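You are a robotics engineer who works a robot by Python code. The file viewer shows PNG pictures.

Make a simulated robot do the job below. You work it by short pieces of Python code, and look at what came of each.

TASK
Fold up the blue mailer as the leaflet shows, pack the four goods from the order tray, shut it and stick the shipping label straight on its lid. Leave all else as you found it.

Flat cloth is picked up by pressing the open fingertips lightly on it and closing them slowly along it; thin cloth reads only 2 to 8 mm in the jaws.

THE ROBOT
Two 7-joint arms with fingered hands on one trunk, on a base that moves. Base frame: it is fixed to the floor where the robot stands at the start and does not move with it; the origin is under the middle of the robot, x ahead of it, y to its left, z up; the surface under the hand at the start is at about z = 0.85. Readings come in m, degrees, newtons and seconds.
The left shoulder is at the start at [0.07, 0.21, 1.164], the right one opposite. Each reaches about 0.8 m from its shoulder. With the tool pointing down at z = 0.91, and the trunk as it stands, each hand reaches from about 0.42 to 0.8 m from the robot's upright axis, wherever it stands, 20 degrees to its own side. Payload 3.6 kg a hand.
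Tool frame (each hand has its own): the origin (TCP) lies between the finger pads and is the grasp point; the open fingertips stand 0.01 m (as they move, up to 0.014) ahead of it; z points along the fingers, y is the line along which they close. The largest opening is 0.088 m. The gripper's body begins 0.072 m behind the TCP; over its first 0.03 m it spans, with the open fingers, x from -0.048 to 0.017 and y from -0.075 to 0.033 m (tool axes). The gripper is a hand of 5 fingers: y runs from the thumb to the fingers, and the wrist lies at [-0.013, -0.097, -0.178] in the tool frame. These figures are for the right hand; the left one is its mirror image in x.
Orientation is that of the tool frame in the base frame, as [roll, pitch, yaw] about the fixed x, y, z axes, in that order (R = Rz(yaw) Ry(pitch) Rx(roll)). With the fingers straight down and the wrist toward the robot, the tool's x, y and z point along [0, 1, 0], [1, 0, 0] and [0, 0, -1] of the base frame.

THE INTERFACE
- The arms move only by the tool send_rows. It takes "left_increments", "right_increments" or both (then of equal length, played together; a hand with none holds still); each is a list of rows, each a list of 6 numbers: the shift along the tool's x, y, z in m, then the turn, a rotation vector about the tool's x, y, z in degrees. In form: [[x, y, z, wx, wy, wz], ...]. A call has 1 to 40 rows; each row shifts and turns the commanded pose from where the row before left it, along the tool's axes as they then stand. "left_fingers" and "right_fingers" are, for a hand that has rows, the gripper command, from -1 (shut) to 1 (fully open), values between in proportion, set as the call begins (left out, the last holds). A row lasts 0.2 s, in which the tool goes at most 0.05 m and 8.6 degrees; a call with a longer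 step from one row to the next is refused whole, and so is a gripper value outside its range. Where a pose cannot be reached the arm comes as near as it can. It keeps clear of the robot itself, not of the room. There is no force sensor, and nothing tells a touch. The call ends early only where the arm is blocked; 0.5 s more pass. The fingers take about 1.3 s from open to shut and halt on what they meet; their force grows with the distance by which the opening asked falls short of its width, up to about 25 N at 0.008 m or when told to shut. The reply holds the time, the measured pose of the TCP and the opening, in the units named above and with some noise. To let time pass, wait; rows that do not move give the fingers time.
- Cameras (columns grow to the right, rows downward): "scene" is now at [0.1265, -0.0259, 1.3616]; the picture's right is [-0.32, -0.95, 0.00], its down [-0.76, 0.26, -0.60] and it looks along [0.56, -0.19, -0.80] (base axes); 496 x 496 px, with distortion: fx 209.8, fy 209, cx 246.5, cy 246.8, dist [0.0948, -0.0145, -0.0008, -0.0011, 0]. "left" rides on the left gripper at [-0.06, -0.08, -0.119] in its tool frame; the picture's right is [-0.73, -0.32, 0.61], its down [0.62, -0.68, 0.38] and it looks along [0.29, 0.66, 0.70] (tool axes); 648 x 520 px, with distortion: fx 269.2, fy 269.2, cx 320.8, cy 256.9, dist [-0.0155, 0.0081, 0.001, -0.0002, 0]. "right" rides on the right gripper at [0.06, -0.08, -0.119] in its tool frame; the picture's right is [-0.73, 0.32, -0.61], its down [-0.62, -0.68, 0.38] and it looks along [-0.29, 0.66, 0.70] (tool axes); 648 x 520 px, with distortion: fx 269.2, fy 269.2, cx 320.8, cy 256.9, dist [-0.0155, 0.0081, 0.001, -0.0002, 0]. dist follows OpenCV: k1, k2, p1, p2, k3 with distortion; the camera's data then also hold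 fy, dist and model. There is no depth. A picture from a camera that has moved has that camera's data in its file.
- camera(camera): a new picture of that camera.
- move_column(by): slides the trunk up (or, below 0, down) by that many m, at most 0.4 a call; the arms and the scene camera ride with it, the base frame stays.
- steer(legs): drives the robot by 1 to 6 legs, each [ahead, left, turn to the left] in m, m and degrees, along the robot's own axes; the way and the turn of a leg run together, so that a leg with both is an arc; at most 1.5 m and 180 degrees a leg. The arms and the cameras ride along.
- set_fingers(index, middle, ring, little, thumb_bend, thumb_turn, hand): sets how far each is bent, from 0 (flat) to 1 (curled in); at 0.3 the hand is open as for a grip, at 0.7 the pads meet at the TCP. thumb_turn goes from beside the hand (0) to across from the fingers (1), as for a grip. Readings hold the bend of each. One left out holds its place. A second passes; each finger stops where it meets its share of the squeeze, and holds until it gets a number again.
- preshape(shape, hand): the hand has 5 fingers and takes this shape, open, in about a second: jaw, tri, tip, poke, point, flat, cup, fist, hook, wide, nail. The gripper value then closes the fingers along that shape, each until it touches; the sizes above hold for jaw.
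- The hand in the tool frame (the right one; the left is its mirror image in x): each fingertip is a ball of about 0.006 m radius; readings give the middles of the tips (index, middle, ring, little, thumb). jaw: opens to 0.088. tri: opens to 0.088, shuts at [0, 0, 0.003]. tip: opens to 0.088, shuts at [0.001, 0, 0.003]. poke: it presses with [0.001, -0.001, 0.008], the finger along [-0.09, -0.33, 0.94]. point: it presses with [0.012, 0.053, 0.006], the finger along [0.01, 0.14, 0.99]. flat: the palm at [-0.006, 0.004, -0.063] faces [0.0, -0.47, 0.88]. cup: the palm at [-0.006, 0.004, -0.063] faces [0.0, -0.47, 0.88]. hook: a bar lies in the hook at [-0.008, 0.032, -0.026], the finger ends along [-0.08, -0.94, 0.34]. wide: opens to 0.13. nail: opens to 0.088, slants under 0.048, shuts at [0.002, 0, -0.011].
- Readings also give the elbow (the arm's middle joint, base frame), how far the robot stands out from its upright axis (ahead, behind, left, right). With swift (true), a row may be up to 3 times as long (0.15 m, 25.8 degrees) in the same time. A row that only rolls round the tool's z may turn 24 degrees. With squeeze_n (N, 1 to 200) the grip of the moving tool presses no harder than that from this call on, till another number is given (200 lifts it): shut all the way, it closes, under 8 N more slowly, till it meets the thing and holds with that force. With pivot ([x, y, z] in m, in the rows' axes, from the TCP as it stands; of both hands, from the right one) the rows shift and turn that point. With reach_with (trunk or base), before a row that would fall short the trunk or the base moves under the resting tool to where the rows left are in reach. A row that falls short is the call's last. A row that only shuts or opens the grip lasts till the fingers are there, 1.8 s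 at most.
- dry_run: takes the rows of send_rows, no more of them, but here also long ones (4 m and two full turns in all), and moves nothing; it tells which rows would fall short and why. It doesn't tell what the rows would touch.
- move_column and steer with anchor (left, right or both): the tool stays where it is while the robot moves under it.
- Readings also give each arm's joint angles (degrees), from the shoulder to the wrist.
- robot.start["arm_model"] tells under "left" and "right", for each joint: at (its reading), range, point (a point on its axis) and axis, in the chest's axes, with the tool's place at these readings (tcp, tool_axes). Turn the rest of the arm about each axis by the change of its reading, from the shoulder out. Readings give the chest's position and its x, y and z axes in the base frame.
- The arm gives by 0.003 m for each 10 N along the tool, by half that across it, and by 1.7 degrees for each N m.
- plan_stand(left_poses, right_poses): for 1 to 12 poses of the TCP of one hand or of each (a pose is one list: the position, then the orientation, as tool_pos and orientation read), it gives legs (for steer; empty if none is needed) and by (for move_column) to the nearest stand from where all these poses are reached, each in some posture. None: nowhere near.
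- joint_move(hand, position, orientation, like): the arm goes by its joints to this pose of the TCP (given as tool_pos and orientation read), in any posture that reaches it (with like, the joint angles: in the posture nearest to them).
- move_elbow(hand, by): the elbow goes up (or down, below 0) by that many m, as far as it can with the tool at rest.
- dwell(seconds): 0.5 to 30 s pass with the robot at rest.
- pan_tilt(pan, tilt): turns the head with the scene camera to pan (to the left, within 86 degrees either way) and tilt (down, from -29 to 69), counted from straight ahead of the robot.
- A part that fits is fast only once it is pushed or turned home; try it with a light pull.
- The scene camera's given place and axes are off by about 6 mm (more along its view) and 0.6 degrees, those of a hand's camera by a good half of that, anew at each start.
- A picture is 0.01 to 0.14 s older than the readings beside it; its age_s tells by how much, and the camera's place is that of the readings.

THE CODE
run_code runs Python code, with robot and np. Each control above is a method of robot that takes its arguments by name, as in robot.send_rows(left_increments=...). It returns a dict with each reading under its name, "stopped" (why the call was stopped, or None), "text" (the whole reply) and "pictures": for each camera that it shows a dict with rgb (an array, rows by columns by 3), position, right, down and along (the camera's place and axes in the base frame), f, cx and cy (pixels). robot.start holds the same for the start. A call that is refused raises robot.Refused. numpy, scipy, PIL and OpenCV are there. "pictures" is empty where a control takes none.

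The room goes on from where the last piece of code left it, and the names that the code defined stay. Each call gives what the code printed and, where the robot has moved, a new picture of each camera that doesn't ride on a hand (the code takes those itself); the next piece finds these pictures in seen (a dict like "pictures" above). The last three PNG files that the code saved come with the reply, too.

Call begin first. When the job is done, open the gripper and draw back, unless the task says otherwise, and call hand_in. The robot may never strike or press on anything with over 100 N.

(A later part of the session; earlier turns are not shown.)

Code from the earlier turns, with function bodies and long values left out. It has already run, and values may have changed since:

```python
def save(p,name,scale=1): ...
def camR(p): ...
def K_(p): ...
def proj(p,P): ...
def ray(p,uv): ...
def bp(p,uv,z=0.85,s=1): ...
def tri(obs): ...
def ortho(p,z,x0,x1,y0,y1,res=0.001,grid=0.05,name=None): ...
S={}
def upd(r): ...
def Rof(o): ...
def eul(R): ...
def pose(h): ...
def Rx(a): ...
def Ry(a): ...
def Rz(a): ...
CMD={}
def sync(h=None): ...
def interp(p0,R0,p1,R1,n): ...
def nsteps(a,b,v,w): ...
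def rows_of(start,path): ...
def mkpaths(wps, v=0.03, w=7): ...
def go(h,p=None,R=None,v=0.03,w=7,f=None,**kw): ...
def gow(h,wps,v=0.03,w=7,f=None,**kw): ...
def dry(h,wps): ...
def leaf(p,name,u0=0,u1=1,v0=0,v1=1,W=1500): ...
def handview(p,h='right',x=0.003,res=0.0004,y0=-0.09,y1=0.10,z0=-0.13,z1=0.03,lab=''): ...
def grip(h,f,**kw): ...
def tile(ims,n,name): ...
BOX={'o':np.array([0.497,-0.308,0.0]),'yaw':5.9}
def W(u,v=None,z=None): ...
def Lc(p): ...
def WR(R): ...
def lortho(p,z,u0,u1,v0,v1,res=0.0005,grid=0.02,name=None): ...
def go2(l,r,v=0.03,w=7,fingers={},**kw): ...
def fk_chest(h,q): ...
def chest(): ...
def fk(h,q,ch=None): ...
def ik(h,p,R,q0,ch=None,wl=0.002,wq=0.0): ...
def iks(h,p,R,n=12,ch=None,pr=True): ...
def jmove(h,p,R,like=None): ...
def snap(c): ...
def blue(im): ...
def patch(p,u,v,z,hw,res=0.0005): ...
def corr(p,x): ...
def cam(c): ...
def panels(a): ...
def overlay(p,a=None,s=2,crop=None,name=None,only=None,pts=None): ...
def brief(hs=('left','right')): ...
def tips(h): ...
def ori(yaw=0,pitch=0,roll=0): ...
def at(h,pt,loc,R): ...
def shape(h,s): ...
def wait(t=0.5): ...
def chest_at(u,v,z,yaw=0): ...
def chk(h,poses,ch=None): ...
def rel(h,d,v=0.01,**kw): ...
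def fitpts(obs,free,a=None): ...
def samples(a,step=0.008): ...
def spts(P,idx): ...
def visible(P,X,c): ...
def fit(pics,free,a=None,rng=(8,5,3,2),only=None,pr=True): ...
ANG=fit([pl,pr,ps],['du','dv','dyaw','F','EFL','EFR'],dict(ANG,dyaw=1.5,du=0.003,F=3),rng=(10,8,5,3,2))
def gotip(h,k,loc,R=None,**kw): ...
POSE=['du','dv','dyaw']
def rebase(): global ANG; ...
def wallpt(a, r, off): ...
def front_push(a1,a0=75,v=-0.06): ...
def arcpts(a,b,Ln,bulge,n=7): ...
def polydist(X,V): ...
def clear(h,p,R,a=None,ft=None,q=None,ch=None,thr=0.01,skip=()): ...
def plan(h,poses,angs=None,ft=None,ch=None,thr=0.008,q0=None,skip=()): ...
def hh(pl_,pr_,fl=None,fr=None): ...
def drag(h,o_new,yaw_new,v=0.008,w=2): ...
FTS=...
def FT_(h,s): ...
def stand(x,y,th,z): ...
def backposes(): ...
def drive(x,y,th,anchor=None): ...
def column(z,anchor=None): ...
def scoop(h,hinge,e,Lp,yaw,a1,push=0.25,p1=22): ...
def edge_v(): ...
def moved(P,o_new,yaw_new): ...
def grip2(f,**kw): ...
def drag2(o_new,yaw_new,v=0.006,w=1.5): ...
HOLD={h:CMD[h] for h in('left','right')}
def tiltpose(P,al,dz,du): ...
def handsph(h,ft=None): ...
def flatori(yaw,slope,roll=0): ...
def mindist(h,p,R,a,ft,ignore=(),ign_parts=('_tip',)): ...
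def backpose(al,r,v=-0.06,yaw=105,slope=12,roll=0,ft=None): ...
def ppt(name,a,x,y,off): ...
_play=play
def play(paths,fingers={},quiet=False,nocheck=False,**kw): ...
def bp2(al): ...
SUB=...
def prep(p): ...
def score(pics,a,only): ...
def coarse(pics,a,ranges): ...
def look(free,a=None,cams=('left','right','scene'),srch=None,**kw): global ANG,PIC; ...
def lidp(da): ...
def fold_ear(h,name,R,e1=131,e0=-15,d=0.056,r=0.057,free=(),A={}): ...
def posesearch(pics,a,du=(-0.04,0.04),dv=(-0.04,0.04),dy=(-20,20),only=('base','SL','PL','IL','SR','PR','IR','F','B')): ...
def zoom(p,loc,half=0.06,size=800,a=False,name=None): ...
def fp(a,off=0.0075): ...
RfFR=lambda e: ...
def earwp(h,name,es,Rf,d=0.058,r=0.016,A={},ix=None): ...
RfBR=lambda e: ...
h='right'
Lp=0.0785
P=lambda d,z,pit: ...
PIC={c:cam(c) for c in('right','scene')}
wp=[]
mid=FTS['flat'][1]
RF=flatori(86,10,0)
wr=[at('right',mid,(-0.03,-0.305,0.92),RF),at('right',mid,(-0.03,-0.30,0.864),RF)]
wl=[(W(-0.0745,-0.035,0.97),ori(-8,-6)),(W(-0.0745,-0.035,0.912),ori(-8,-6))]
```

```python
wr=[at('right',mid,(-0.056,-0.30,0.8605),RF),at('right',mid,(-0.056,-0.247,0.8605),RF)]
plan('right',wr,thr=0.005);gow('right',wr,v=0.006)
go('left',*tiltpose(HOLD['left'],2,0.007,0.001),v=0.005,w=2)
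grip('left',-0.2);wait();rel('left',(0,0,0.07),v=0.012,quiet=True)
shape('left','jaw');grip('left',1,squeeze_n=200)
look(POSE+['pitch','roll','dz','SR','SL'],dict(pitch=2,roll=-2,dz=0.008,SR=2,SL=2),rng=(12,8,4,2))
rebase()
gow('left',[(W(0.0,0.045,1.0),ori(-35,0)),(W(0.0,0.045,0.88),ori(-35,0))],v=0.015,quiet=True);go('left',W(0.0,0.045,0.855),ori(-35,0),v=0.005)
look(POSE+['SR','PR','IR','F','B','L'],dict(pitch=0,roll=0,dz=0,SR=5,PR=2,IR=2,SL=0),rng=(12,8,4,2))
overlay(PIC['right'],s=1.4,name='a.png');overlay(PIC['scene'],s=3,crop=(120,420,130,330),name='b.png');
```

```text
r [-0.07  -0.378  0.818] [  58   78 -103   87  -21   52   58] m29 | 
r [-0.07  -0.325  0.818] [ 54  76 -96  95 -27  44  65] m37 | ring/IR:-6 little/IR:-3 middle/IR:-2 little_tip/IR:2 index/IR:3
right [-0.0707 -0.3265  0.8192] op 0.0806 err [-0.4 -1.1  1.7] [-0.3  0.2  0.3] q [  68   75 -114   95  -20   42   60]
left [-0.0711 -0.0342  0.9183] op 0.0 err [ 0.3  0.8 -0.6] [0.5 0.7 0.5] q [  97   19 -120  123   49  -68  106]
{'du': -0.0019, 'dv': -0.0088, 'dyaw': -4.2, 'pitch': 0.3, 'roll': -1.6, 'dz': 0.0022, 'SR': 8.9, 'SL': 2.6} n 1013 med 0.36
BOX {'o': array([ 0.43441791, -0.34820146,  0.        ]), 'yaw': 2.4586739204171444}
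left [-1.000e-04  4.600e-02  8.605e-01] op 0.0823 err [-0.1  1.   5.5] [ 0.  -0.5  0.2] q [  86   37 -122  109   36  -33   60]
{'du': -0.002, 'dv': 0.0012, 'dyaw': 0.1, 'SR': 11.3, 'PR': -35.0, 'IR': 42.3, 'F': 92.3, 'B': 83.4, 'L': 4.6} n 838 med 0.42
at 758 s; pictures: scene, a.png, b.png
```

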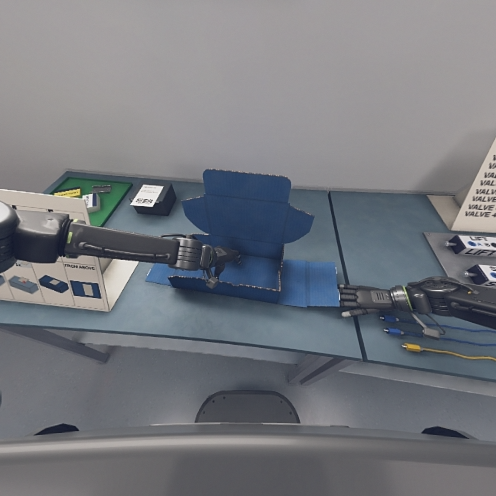

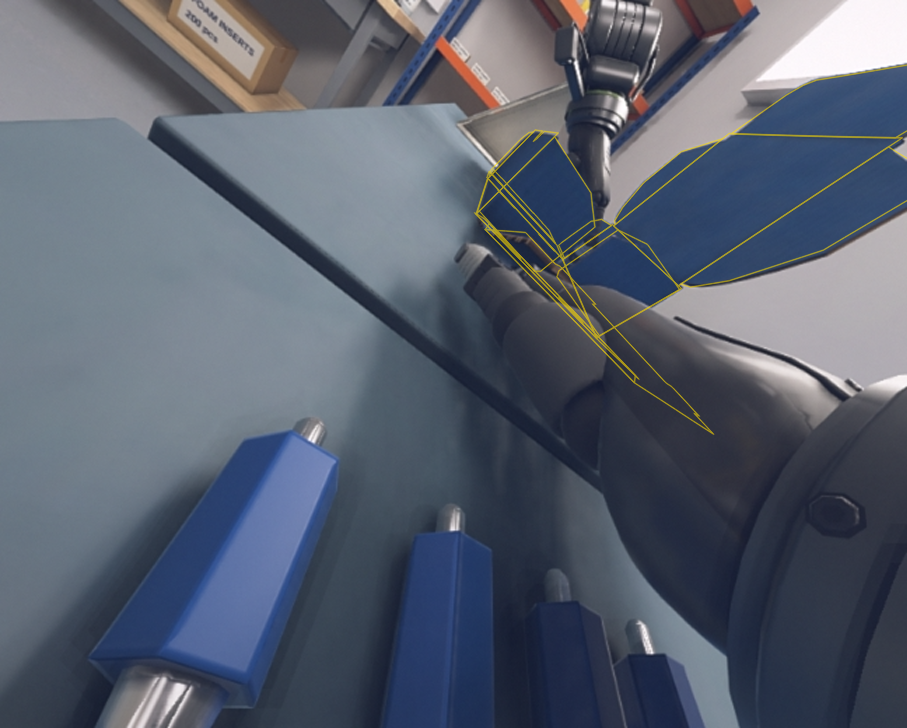

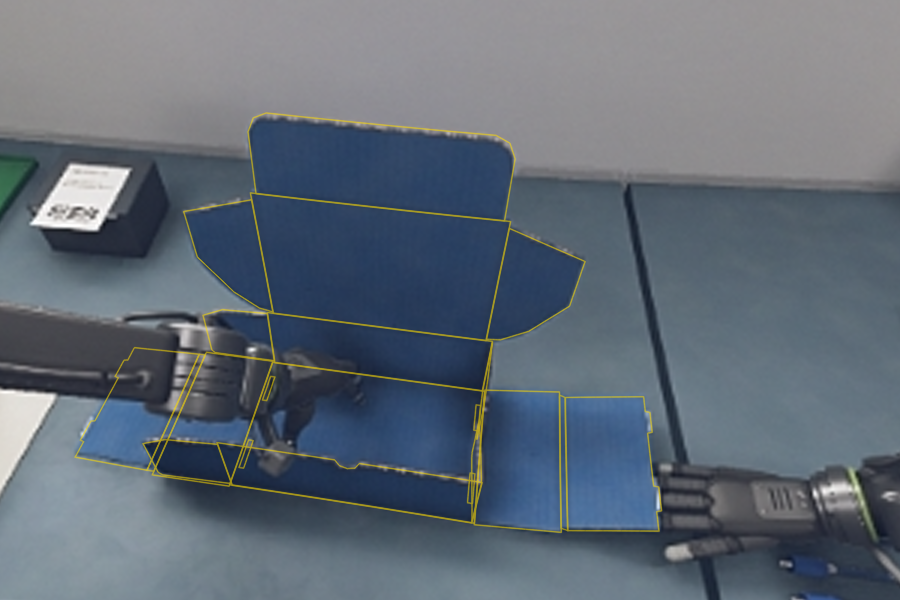

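```python
_panels=panels
def panels(a):
    a=dict(a)
    for k in'LR':
        q=a.get('Q'+k,0);a['P'+k]=a['P'+k]+q/2;a['I'+k]=a['I'+k]+q/2
    return _panels(a)
ANG.update(PR=0,IR=0,QR=4,QL=0,SR=9,B=85,L=2);SUB['QR']=['PR','IR'];SUB['QL']=['PL','IL'];rebase()
def sidepose(h,Sa,Q,rho,slope,u=-0.012,yaw=86,ft=None,off=0.0075):
    k='R' if h=='right' else 'L';sg=1 if h=='right' else -1
    ft=np.array(S[h+'_fingertips'] if ft is None else ft);R=flatori(sg*yaw,slope,0)
    fr=panels(dict(ANG,**{'S'+k:Sa,'Q'+k:Q}))['I'+k][0];n=WR(np.eye(3))@fr[3]
    T=ft[:3]@R.T;c=W(fr[0]+rho*fr[1]+u*fr[2]);j=np.argmax(T@n)
    p=c-T[1];p=p-n*((p+T[j]-c)@n+off);return p,R
FL=FTS['flat']
Ss=np.arange(16,76,4.)
wp=[sidepose('right',s,0.28*s,0.042,10,u=np.interp(s,[16,45],[-0.04,-0.012]),ft=FL) for s in Ss]
plan('right',wp[::4],[dict(SR=s,QR=0.28*s) for s in Ss[::4]],thr=0.004)
gow('right',wp,v=0.008)
look(POSE+['SR','QR','F','B','L','EFR','EBR'],dict(SR=72,QR=20),srch={'SR':(55,88),'QR':(0,45)})
overlay(PIC['right'],s=1.4,name='a.png');overlay(PIC['left'],s=1.4,name='c.png');overlay(PIC['scene'],s=3,crop=(120,420,130,330),name='b.png');
```

```text
BOX {'o': array([ 0.43236188, -0.34711855,  0.        ]), 'yaw': 2.5793775686918705}
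r [-0.054 -0.322  0.839] [  59   80 -103  100  -24   39   65] m42 | index/IR:-6 middle/IR:-4 ring/IR:-3 middle_tip/IR:-1 index_tip/IR:0 ring_tip/IR:3
r [-0.039 -0.307  0.875] [ 58  81 -95 104 -31  40  77] m40 | middle_tip/IR:-1 middle/IR:2 index/IR:3 index_tip/IR:3
r [-0.026 -0.281  0.905] [ 59  80 -90 107 -38  40  89] m37 | middle_tip/IR:-1
r [-0.026 -0.248  0.925] [ 60  78 -88 112 -46  37 100] m32 | middle_tip/IR:-1
right [-0.0284 -0.2286  0.9315] op 0.0806 err [-2.1  0.7  0.1] [0.1 0.2 0.2] q [  83   76 -112  115  -41   31   99]
{'du': 0.0015, 'dv': 0.0005, 'dyaw': -0.2, 'SR': 72.8, 'QR': 18.9, 'F': 90.4, 'B': 85.9, 'L': 1.3, 'EFR': 90.8, 'EBR': 91.3} n 809 med 0.42
at 766 s; pictures: scene, a.png, c.png, b.png
```

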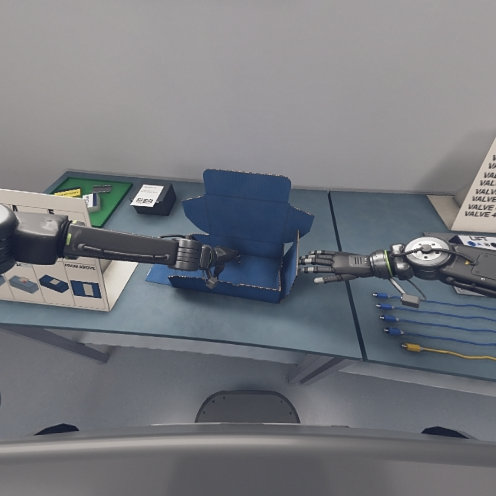

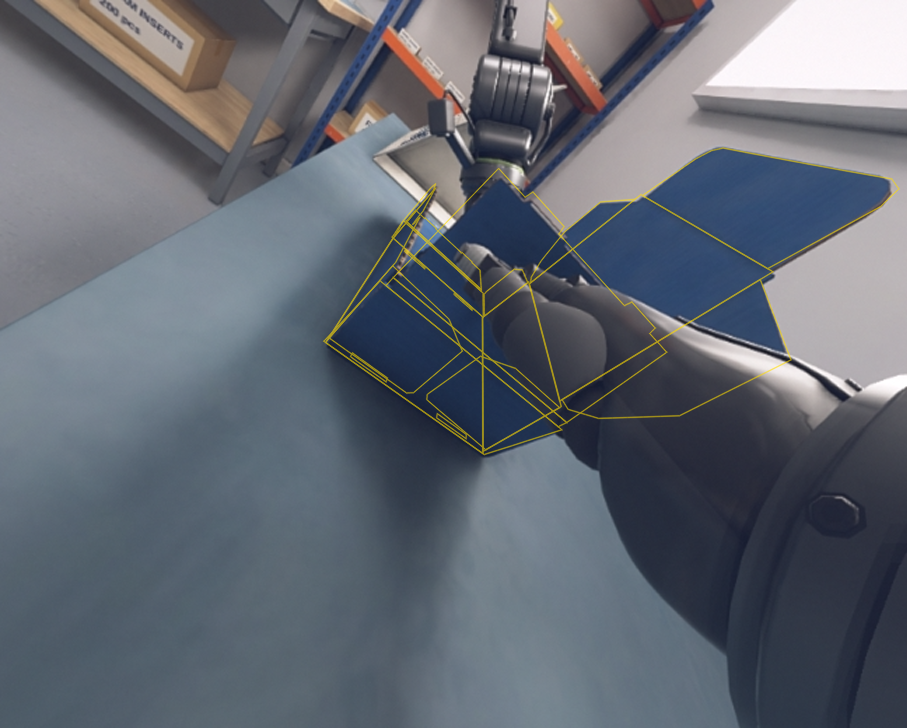

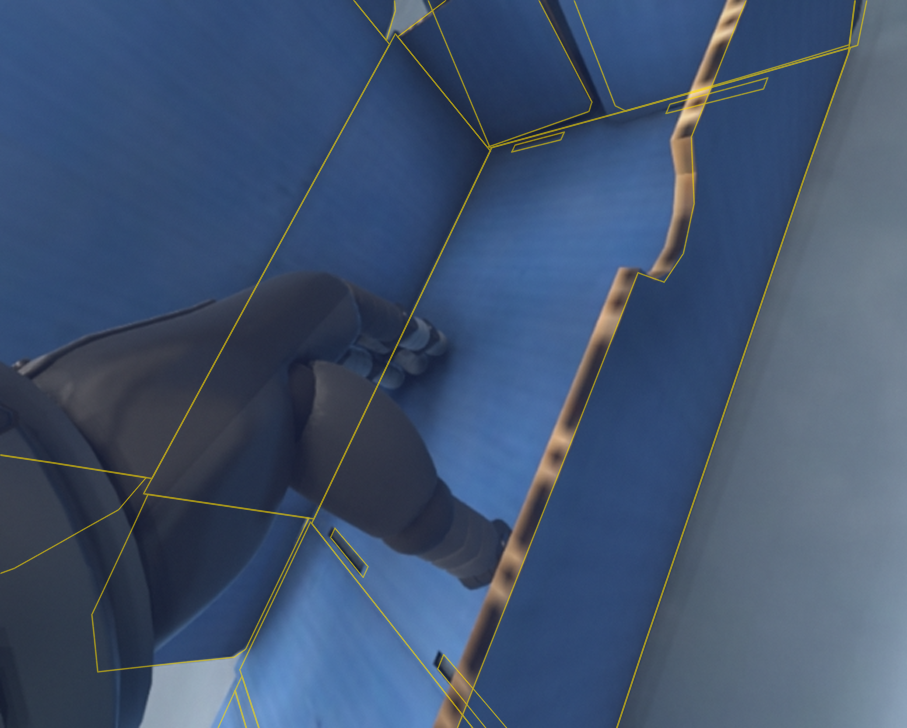

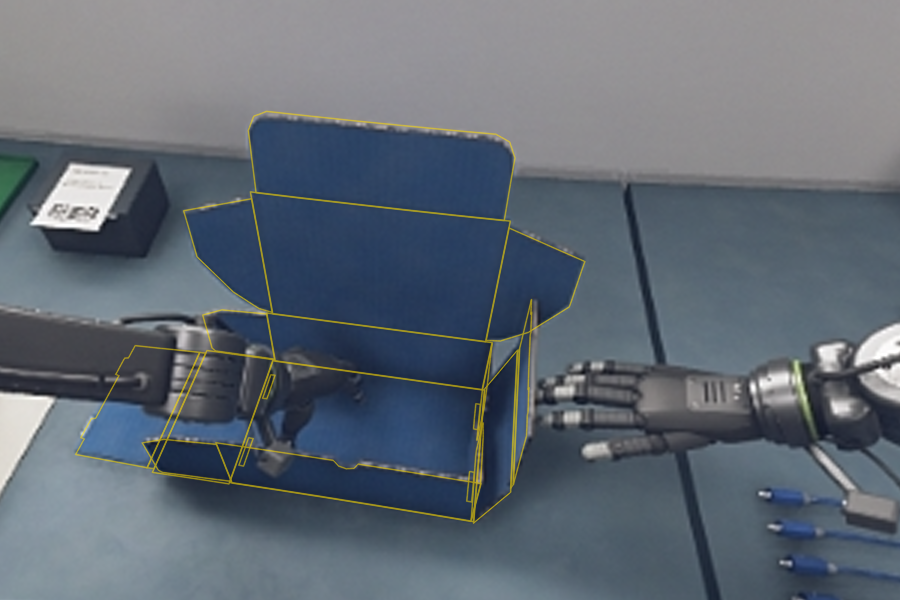

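```python
import inspect
print(brief())
print(BOX, ANG)
```

```text
left [0.0023 0.045  0.861 ] op 0.0819 err [0.2 1.1 6. ] [-0.3 -1.1  0.1] q [  86   38 -121  109   35  -32   61]
right [-0.0284 -0.2286  0.9315] op 0.0806 err [-2.1  0.7  0.1] [0.1 0.2 0.2] q [  83   76 -112  115  -41   31   99]
None
{'o': array([ 0.43236188, -0.34711855,  0.        ]), 'yaw': 2.5793775686918705} {'F': 90.35768821340521, 'B': 85.87911188758763, 'L': 1.2963847608827064, 'T': -4.633239783979591, 'DL': -0.8392385331496839, 'DR': 3.819238252414174, 'EFL': -1.1964256696260258, 'EFR': 90.77040814134551, 'EBL': -0.15721008868485678, 'EBR': 91.3046804308665, 'SL': 0, 'SR': 72.7871075468335, 'PL': 0, 'PR': 0, 'IL': 0, 'IR': 0, 'du': 0.0015049583363074659, 'dv': 0.0005366415989346125, 'dz': 0, 'dyaw': -0.21118675523894365, 'pitch': 0, 'roll': 0, 'QR': 18.90260484404327, 'QL': 0}
at 766 s; pictures: none, as the robot has not moved
```

```python
PIC={c:cam(c) for c in ('left','right','scene')}
overlay(PIC['scene'],s=2,name='a.png');overlay(PIC['left'],s=1.6,name='b.png');overlay(PIC['right'],s=1.6,name='c.png')
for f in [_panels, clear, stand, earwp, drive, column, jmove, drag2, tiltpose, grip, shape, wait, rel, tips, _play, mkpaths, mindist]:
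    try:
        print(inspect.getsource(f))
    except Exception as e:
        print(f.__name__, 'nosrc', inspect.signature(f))
print({k:np.round(v,3).tolist() for k,v in FTS.items()}); print(FL)
```

```text
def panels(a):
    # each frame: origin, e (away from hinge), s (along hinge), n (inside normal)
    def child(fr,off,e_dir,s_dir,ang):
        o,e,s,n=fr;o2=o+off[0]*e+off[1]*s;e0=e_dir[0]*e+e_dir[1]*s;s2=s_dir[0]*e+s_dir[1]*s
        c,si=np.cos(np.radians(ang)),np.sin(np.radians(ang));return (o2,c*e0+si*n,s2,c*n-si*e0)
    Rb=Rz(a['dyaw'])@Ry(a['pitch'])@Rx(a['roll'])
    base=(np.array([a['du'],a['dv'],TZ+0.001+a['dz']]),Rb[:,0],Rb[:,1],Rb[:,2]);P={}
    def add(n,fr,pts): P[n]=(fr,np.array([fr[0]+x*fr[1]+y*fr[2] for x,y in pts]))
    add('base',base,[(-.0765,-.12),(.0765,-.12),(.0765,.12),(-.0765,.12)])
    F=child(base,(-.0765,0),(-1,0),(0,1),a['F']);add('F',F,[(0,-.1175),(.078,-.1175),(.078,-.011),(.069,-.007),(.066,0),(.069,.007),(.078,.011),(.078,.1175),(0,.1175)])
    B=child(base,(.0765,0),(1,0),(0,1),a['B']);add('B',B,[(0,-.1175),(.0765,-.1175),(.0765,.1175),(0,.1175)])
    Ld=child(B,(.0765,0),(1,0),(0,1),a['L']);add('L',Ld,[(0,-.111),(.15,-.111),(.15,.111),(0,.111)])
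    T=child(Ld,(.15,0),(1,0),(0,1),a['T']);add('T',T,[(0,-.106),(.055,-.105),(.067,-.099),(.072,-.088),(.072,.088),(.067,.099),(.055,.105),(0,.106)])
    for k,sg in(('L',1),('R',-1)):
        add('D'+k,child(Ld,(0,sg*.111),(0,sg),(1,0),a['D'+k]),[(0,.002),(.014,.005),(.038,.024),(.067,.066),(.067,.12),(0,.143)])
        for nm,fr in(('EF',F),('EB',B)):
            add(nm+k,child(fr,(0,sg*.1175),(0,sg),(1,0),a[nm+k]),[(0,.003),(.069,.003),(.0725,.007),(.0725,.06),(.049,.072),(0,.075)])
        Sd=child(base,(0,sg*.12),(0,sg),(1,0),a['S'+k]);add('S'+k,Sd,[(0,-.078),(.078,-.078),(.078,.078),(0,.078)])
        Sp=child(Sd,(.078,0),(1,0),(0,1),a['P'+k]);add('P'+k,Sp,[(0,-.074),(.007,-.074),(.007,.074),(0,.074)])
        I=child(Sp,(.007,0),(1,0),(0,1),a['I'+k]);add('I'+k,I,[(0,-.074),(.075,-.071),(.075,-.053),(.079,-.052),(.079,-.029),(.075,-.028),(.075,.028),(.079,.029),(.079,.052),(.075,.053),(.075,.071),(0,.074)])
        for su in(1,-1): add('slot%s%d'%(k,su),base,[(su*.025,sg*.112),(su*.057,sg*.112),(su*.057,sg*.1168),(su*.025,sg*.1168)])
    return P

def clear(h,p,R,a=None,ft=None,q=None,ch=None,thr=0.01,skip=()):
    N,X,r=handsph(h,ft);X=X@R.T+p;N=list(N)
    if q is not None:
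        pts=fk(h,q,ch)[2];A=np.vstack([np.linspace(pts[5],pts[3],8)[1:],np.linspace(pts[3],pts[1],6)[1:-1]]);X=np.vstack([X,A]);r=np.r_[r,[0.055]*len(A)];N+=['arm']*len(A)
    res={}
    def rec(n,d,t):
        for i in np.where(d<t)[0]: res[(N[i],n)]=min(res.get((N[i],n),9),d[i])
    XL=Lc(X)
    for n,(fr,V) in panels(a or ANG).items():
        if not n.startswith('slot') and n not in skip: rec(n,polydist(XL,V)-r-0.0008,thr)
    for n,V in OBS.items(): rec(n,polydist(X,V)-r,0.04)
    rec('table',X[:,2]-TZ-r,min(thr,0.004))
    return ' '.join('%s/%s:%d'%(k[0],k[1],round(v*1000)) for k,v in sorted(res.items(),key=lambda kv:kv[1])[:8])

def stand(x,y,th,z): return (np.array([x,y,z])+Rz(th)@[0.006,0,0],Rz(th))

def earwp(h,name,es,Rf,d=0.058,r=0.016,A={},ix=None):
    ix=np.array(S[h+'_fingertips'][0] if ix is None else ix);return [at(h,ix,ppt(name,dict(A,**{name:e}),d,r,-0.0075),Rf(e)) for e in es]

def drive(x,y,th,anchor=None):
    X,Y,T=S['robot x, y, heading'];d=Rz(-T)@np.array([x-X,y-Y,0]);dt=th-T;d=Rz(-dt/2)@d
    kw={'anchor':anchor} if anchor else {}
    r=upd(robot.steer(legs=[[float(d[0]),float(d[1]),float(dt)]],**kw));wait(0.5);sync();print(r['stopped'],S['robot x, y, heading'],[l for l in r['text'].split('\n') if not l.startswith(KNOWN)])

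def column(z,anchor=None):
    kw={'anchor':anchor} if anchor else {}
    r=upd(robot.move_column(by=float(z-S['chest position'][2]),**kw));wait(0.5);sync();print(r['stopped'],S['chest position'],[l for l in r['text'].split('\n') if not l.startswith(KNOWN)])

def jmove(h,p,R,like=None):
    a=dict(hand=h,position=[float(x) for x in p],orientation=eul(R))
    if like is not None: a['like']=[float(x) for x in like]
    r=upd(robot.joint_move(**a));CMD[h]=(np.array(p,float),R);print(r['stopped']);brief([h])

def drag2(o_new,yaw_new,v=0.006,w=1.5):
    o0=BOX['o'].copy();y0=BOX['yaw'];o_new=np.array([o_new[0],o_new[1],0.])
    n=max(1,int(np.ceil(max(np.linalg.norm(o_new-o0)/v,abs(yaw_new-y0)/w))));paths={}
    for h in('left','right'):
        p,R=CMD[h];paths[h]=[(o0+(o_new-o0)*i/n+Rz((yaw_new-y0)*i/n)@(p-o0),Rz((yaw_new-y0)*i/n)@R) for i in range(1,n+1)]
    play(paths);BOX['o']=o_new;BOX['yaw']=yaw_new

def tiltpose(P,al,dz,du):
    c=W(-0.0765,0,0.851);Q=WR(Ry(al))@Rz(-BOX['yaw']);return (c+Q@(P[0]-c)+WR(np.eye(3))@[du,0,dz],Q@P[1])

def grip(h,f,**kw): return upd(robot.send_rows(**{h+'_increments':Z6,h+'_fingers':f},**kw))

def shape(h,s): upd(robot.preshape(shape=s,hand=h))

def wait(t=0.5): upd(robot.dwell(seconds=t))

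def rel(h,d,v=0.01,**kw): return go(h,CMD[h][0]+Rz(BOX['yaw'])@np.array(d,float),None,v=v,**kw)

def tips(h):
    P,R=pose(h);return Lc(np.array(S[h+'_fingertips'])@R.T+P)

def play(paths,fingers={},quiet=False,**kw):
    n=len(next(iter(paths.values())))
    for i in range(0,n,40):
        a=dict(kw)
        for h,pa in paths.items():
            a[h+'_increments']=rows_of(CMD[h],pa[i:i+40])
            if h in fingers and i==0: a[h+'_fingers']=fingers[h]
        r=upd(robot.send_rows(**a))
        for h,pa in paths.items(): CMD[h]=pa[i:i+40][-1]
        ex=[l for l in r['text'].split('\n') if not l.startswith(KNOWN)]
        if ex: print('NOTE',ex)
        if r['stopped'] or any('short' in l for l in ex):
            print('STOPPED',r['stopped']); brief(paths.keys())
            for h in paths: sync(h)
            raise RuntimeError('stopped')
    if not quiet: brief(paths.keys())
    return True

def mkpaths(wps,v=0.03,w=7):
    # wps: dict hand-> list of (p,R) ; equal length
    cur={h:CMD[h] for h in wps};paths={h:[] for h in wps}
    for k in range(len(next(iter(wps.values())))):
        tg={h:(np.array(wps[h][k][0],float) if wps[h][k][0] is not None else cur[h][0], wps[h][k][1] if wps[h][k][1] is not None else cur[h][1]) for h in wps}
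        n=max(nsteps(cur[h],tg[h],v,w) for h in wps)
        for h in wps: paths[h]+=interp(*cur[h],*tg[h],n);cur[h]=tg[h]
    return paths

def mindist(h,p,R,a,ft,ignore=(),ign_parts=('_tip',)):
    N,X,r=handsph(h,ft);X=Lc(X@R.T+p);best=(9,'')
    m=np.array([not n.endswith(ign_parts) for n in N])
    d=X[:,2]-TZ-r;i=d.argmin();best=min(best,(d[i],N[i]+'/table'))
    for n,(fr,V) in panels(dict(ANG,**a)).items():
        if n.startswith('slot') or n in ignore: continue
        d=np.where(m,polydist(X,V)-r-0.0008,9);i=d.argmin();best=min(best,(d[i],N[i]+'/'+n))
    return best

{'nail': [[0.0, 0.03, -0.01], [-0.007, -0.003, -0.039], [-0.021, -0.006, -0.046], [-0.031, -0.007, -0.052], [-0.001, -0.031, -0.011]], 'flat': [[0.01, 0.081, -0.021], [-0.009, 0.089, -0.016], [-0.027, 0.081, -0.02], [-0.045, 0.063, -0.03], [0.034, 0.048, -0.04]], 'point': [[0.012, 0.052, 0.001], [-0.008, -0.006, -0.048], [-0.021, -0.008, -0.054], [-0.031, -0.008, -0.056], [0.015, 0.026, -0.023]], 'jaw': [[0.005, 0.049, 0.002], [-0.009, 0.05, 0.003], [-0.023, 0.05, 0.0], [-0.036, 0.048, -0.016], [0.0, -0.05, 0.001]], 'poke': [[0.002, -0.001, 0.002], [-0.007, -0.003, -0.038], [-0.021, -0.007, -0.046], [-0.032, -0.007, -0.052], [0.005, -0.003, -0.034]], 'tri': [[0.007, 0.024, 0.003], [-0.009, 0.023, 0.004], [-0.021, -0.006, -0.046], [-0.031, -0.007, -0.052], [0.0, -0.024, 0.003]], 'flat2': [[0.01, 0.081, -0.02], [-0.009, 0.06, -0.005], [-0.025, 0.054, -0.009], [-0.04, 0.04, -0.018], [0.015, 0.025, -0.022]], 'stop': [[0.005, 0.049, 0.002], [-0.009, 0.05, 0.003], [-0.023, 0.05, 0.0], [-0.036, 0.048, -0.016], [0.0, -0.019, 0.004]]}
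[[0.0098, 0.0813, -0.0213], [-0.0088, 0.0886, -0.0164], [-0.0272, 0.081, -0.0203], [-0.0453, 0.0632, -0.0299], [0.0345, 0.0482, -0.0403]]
at 766 s; pictures: a.png, b.png, c.png
```

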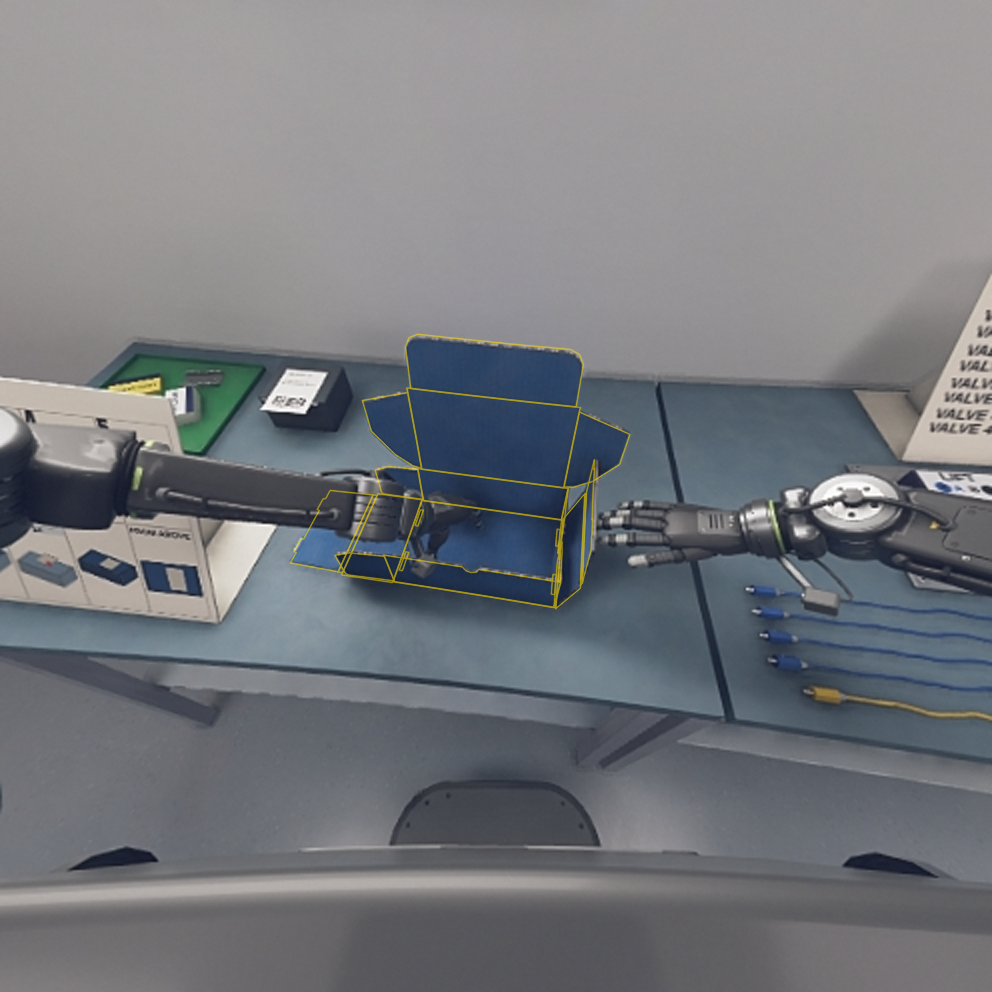

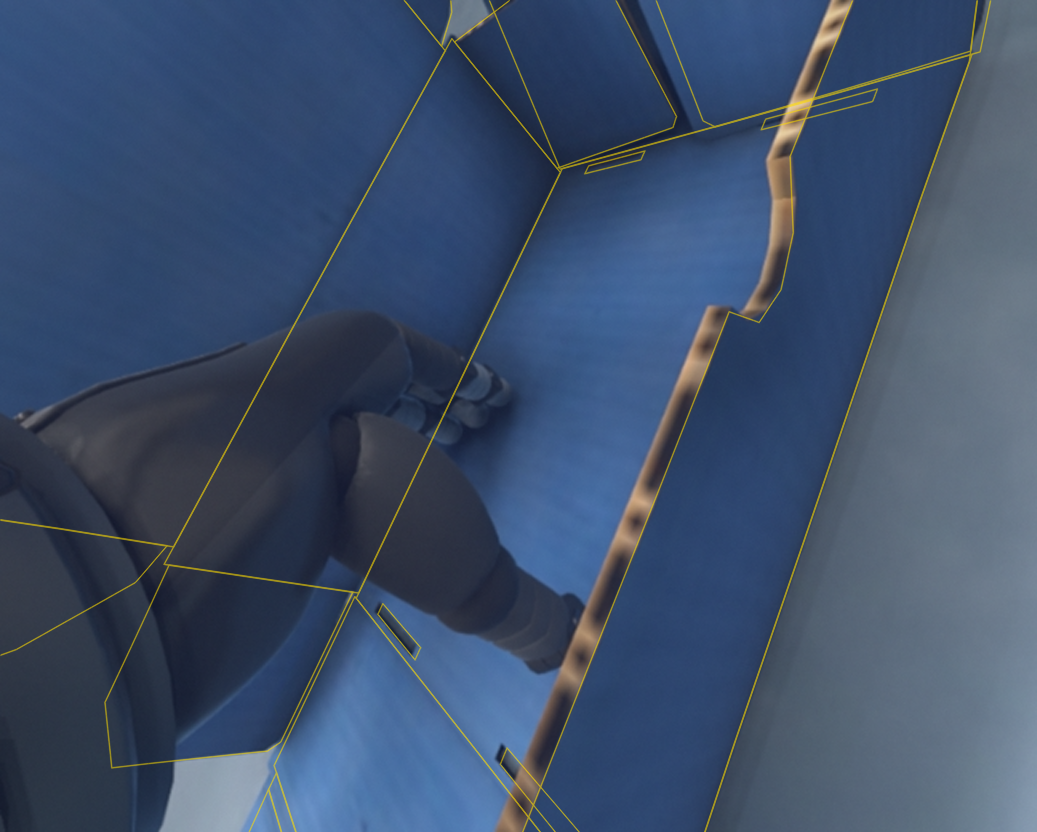

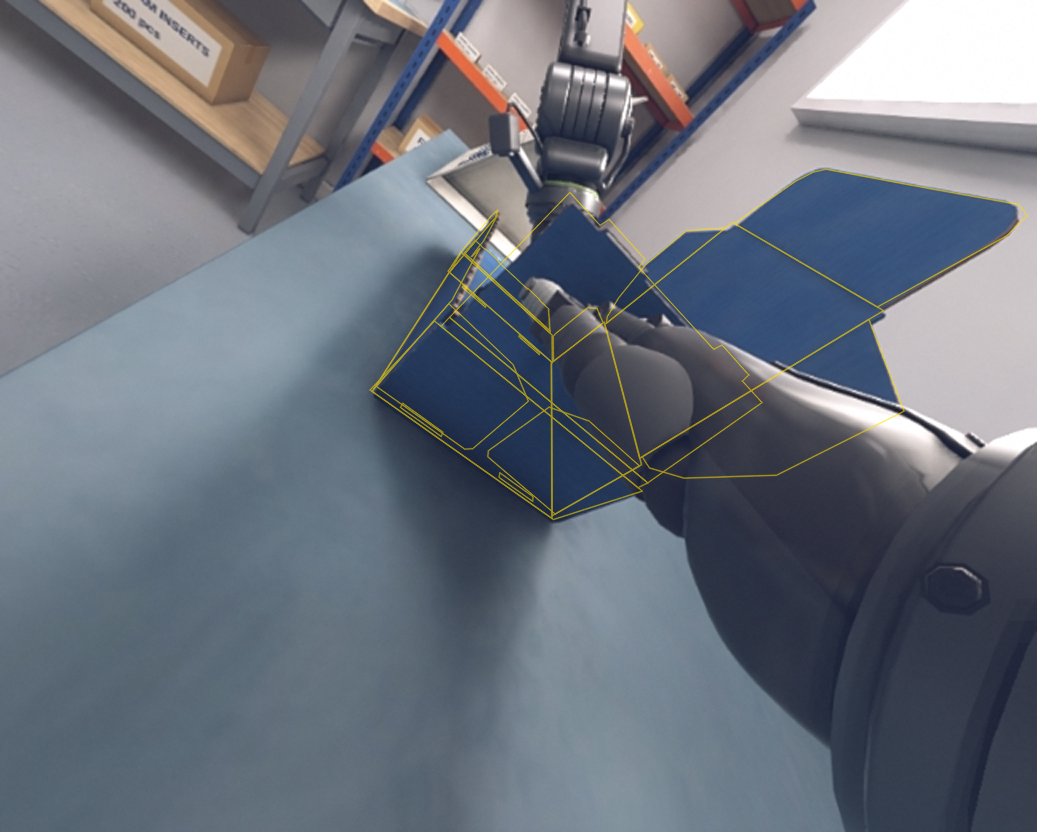

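```python
seq=[(80,24,0.044,10),(87,32,0.048,12),(90,50,0.054,18),(90,70,0.058,28),(90,90,0.06,38),(90,110,0.06,45)]
P=[sidepose('right',s,q,r,sl,u=-0.008,yaw=88,ft=FL) for s,q,r,sl in seq]
plan('right',P,[dict(SR=s,QR=q) for s,q,_,_ in seq],ft=FL,thr=0.012)
print(tips('left'))
```

```text
r [-0.019 -0.208  0.936] [  76   72 -103  112  -45   33  104] m32 | middle_tip/IR:0 index_tip/IR:8 ring_tip/IR:9
r [-0.018 -0.186  0.941] [ 75  69 -99 114 -55  32 116] m30 | middle_tip/IR:0 index_tip/IR:8 ring_tip/IR:9
r [-0.019 -0.164  0.944] [  78   64 -100  116  -71   34  135] m28 | middle_tip/IR:0 index_tip/IR:8 ring_tip/IR:8
r [-0.019 -0.152  0.945] [ 81  58 -99 117 -86  43 153] m19 | middle_tip/IR:0 ring_tip/IR:7 index_tip/IR:7
r [-0.019 -0.144  0.941] [ 82  52 -98 115 -93  53 163] m9 | middle_tip/IR:0 ring_tip/IR:5 index_tip/IR:6 middle/IR:11
r [-0.019 -0.144  0.93 ] [  83   47 -100  113  -96   59  168] m4 | middle_tip/IR:0 ring_tip/IR:4 index_tip/IR:5 middle/IR:10 little_tip/IR:12
[[ 0.03997633  0.012842    0.86071385]
 [ 0.04854773  0.02382157  0.85932464]
 [ 0.0568213   0.03521706  0.86222825]
 [ 0.06134923  0.04850953  0.87845071]
 [-0.038687    0.07326235  0.85934204]]
at 766 s; pictures: none, as the robot has not moved
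```

```python
gow('right',P[:3],v=0.008,w=3)
look(['du','dv','dyaw','SR','QR','F','B'],dict(SR=88,QR=50),srch={'SR':(75,100),'QR':(30,70)})
print({k:round(v,4) for k,v in ANG.items()})
overlay(PIC['scene'],s=3,crop=(150,140,360,330),name='a.png');overlay(PIC['left'],s=1.6,name='b.png');overlay(PIC['right'],s=1.6,name='c.png')
```

```text
right [-0.0195 -0.1637  0.9442] op 0.0806 err [-1.   0.3 -0.1] [0.4 0.1 0. ] q [  96   61 -122  117  -59   25  127]
{'du': 0.0016, 'dv': 0.0003, 'dyaw': -0.2, 'SR': 87.3, 'QR': 49.9, 'F': 90.4, 'B': 85.8} n 662 med 0.39
{'F': 90.3769, 'B': 85.8373, 'L': 1.2964, 'T': -4.6332, 'DL': -0.8392, 'DR': 3.8192, 'EFL': -1.1964, 'EFR': 90.7704, 'EBL': -0.1572, 'EBR': 91.3047, 'SL': 0, 'SR': 87.3089, 'PL': 0, 'PR': 0, 'IL': 0, 'IR': 0, 'du': 0.0016, 'dv': 0.0003, 'dz': 0, 'dyaw': -0.1668, 'pitch': 0, 'roll': 0, 'QR': 49.8622, 'QL': 0}
Traceback (most recent call last):
  File "code104", line 4, in <module>
    overlay(PIC['scene'],s=3,crop=(150,140,360,330),name='a.png');overlay(PIC['left'],s=1.6,name='b.png');overlay(PIC['right'],s=1.6,name='c.png')
    ~~~~~~~^^^^^^^^^^^^^^^^^^^^^^^^^^^^^^^^^^^^^^^^^^^^^^^^^^^^^^
  File "code20", line 43, in overlay
    if name: Image.fromarray(im).save(name)
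             ~~~~~~~~~~~~~~~~~~~~~~~~^^^^^^
ValueError: cannot write empty image
at 769 s; pictures: scene
```

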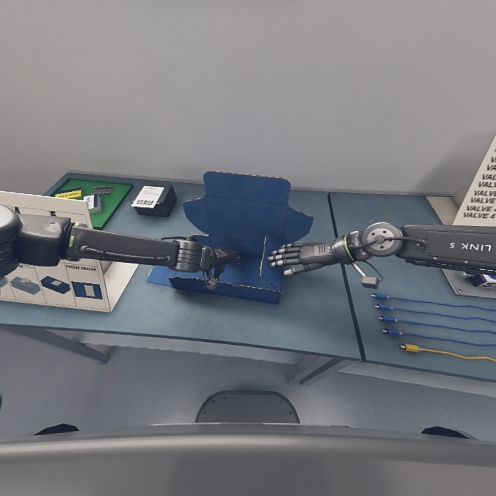

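```python
def show(crop=(150,360,140,330),a=None):
    overlay(PIC['scene'],a,s=4,crop=crop,name='a.png');overlay(PIC['left'],a,s=1.6,name='b.png');overlay(PIC['right'],a,s=1.6,name='c.png')
show()
```

```text
at 769 s; pictures: a.png, b.png, c.png
```

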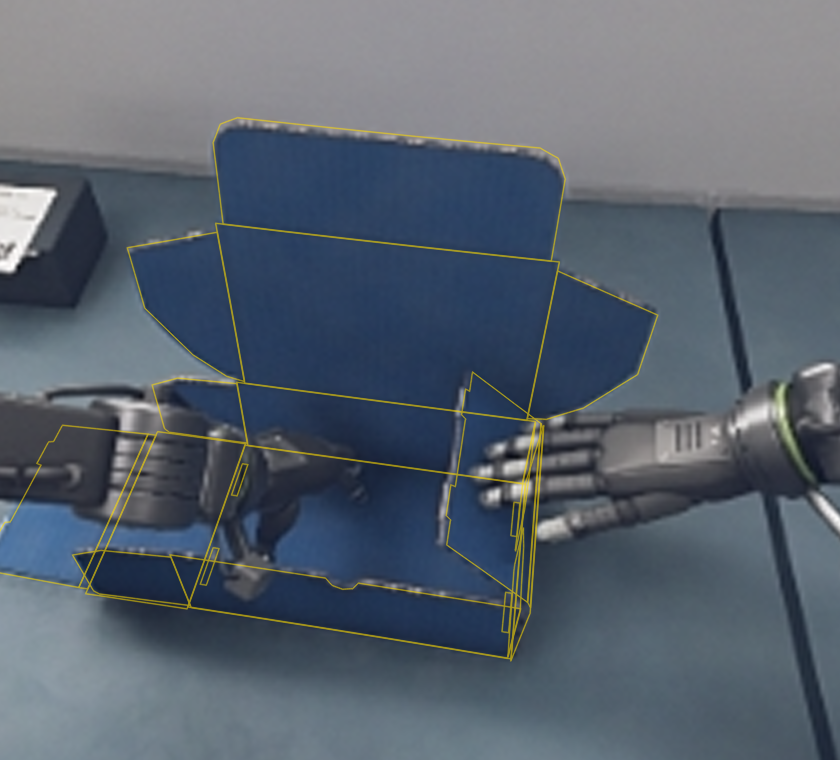

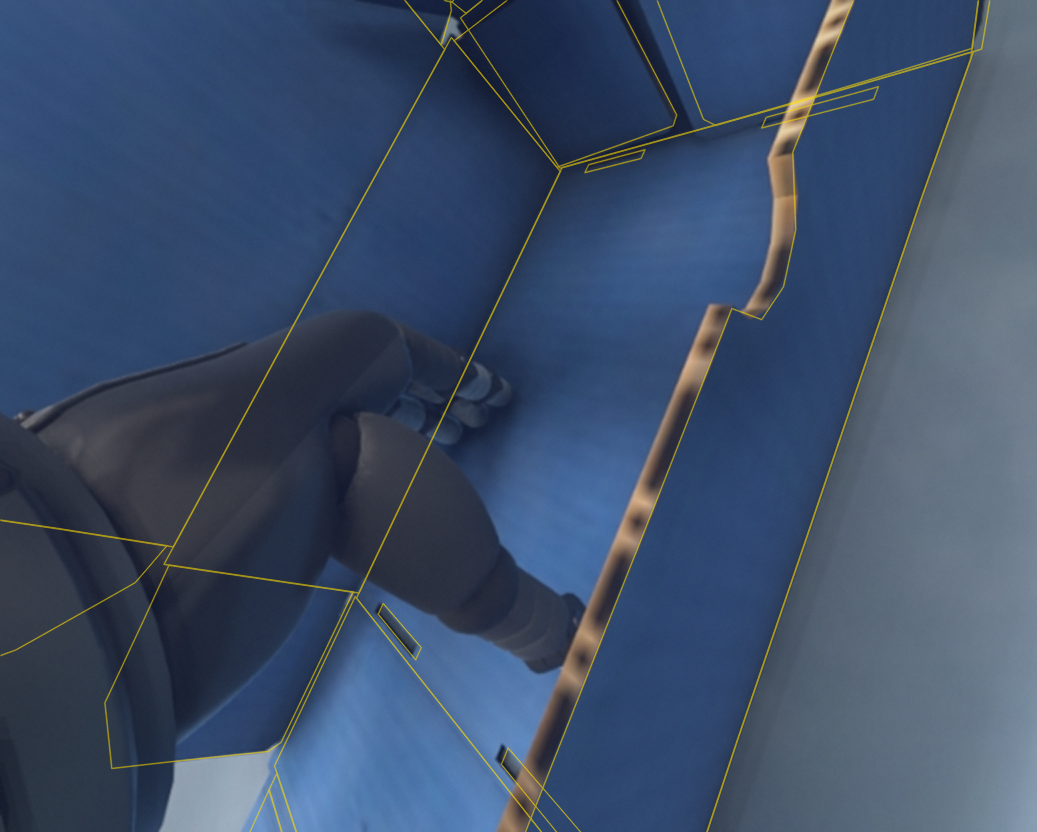

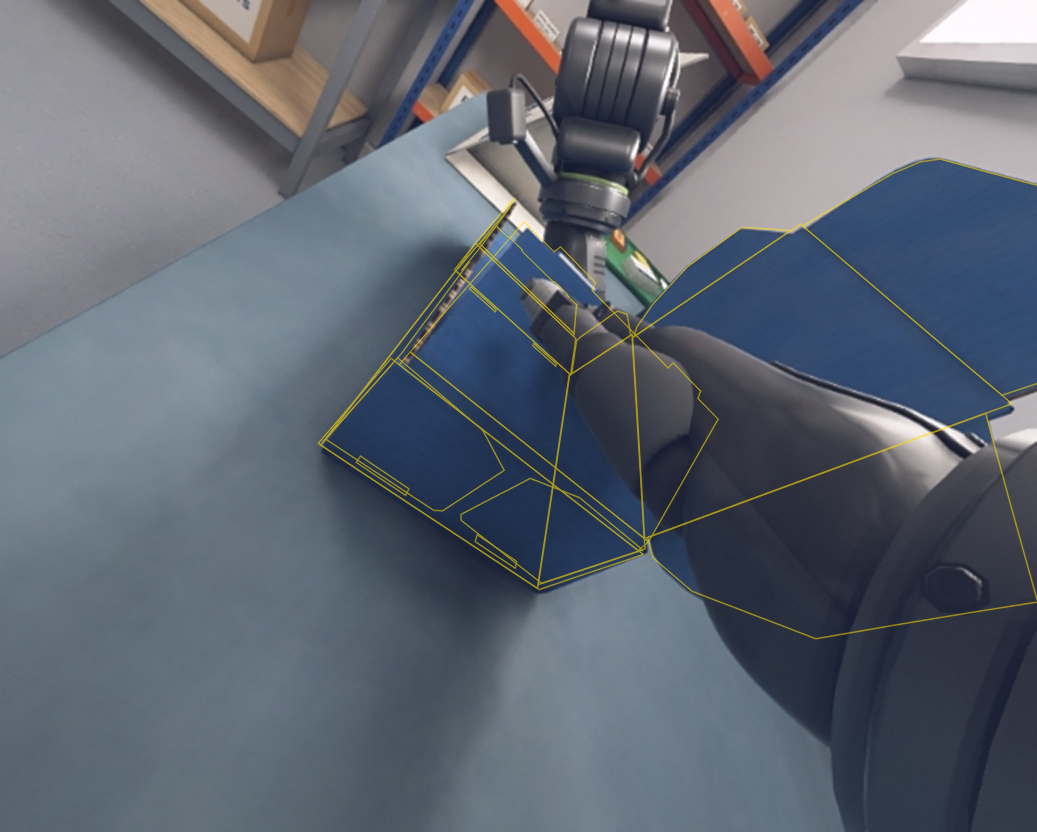

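```python
seq=[(90,70,0.058,25),(90,90,0.06,33)]
P=[sidepose('right',s,q,r,sl,u=-0.008,yaw=88,ft=FL) for s,q,r,sl in seq]
gow('right',P,v=0.006,w=3)
look(['du','dv','dyaw','SR','QR','F','B'],dict(SR=88,QR=92),srch={'SR':(75,100),'QR':(70,110)})
show()
```

```text
right [-0.0197 -0.1441  0.9343] op 0.0806 err [-1.2 -0.1  1.5] [ 0.3 -0.1  0.2] q [ 107   46 -132  116  -78   28  157]
{'du': 0.0016, 'dv': -0.0002, 'dyaw': -0.2, 'SR': 90.3, 'QR': 87.7, 'F': 90.3, 'B': 86.2} n 710 med 0.36
at 771 s; pictures: scene, a.png, b.png, c.png
```

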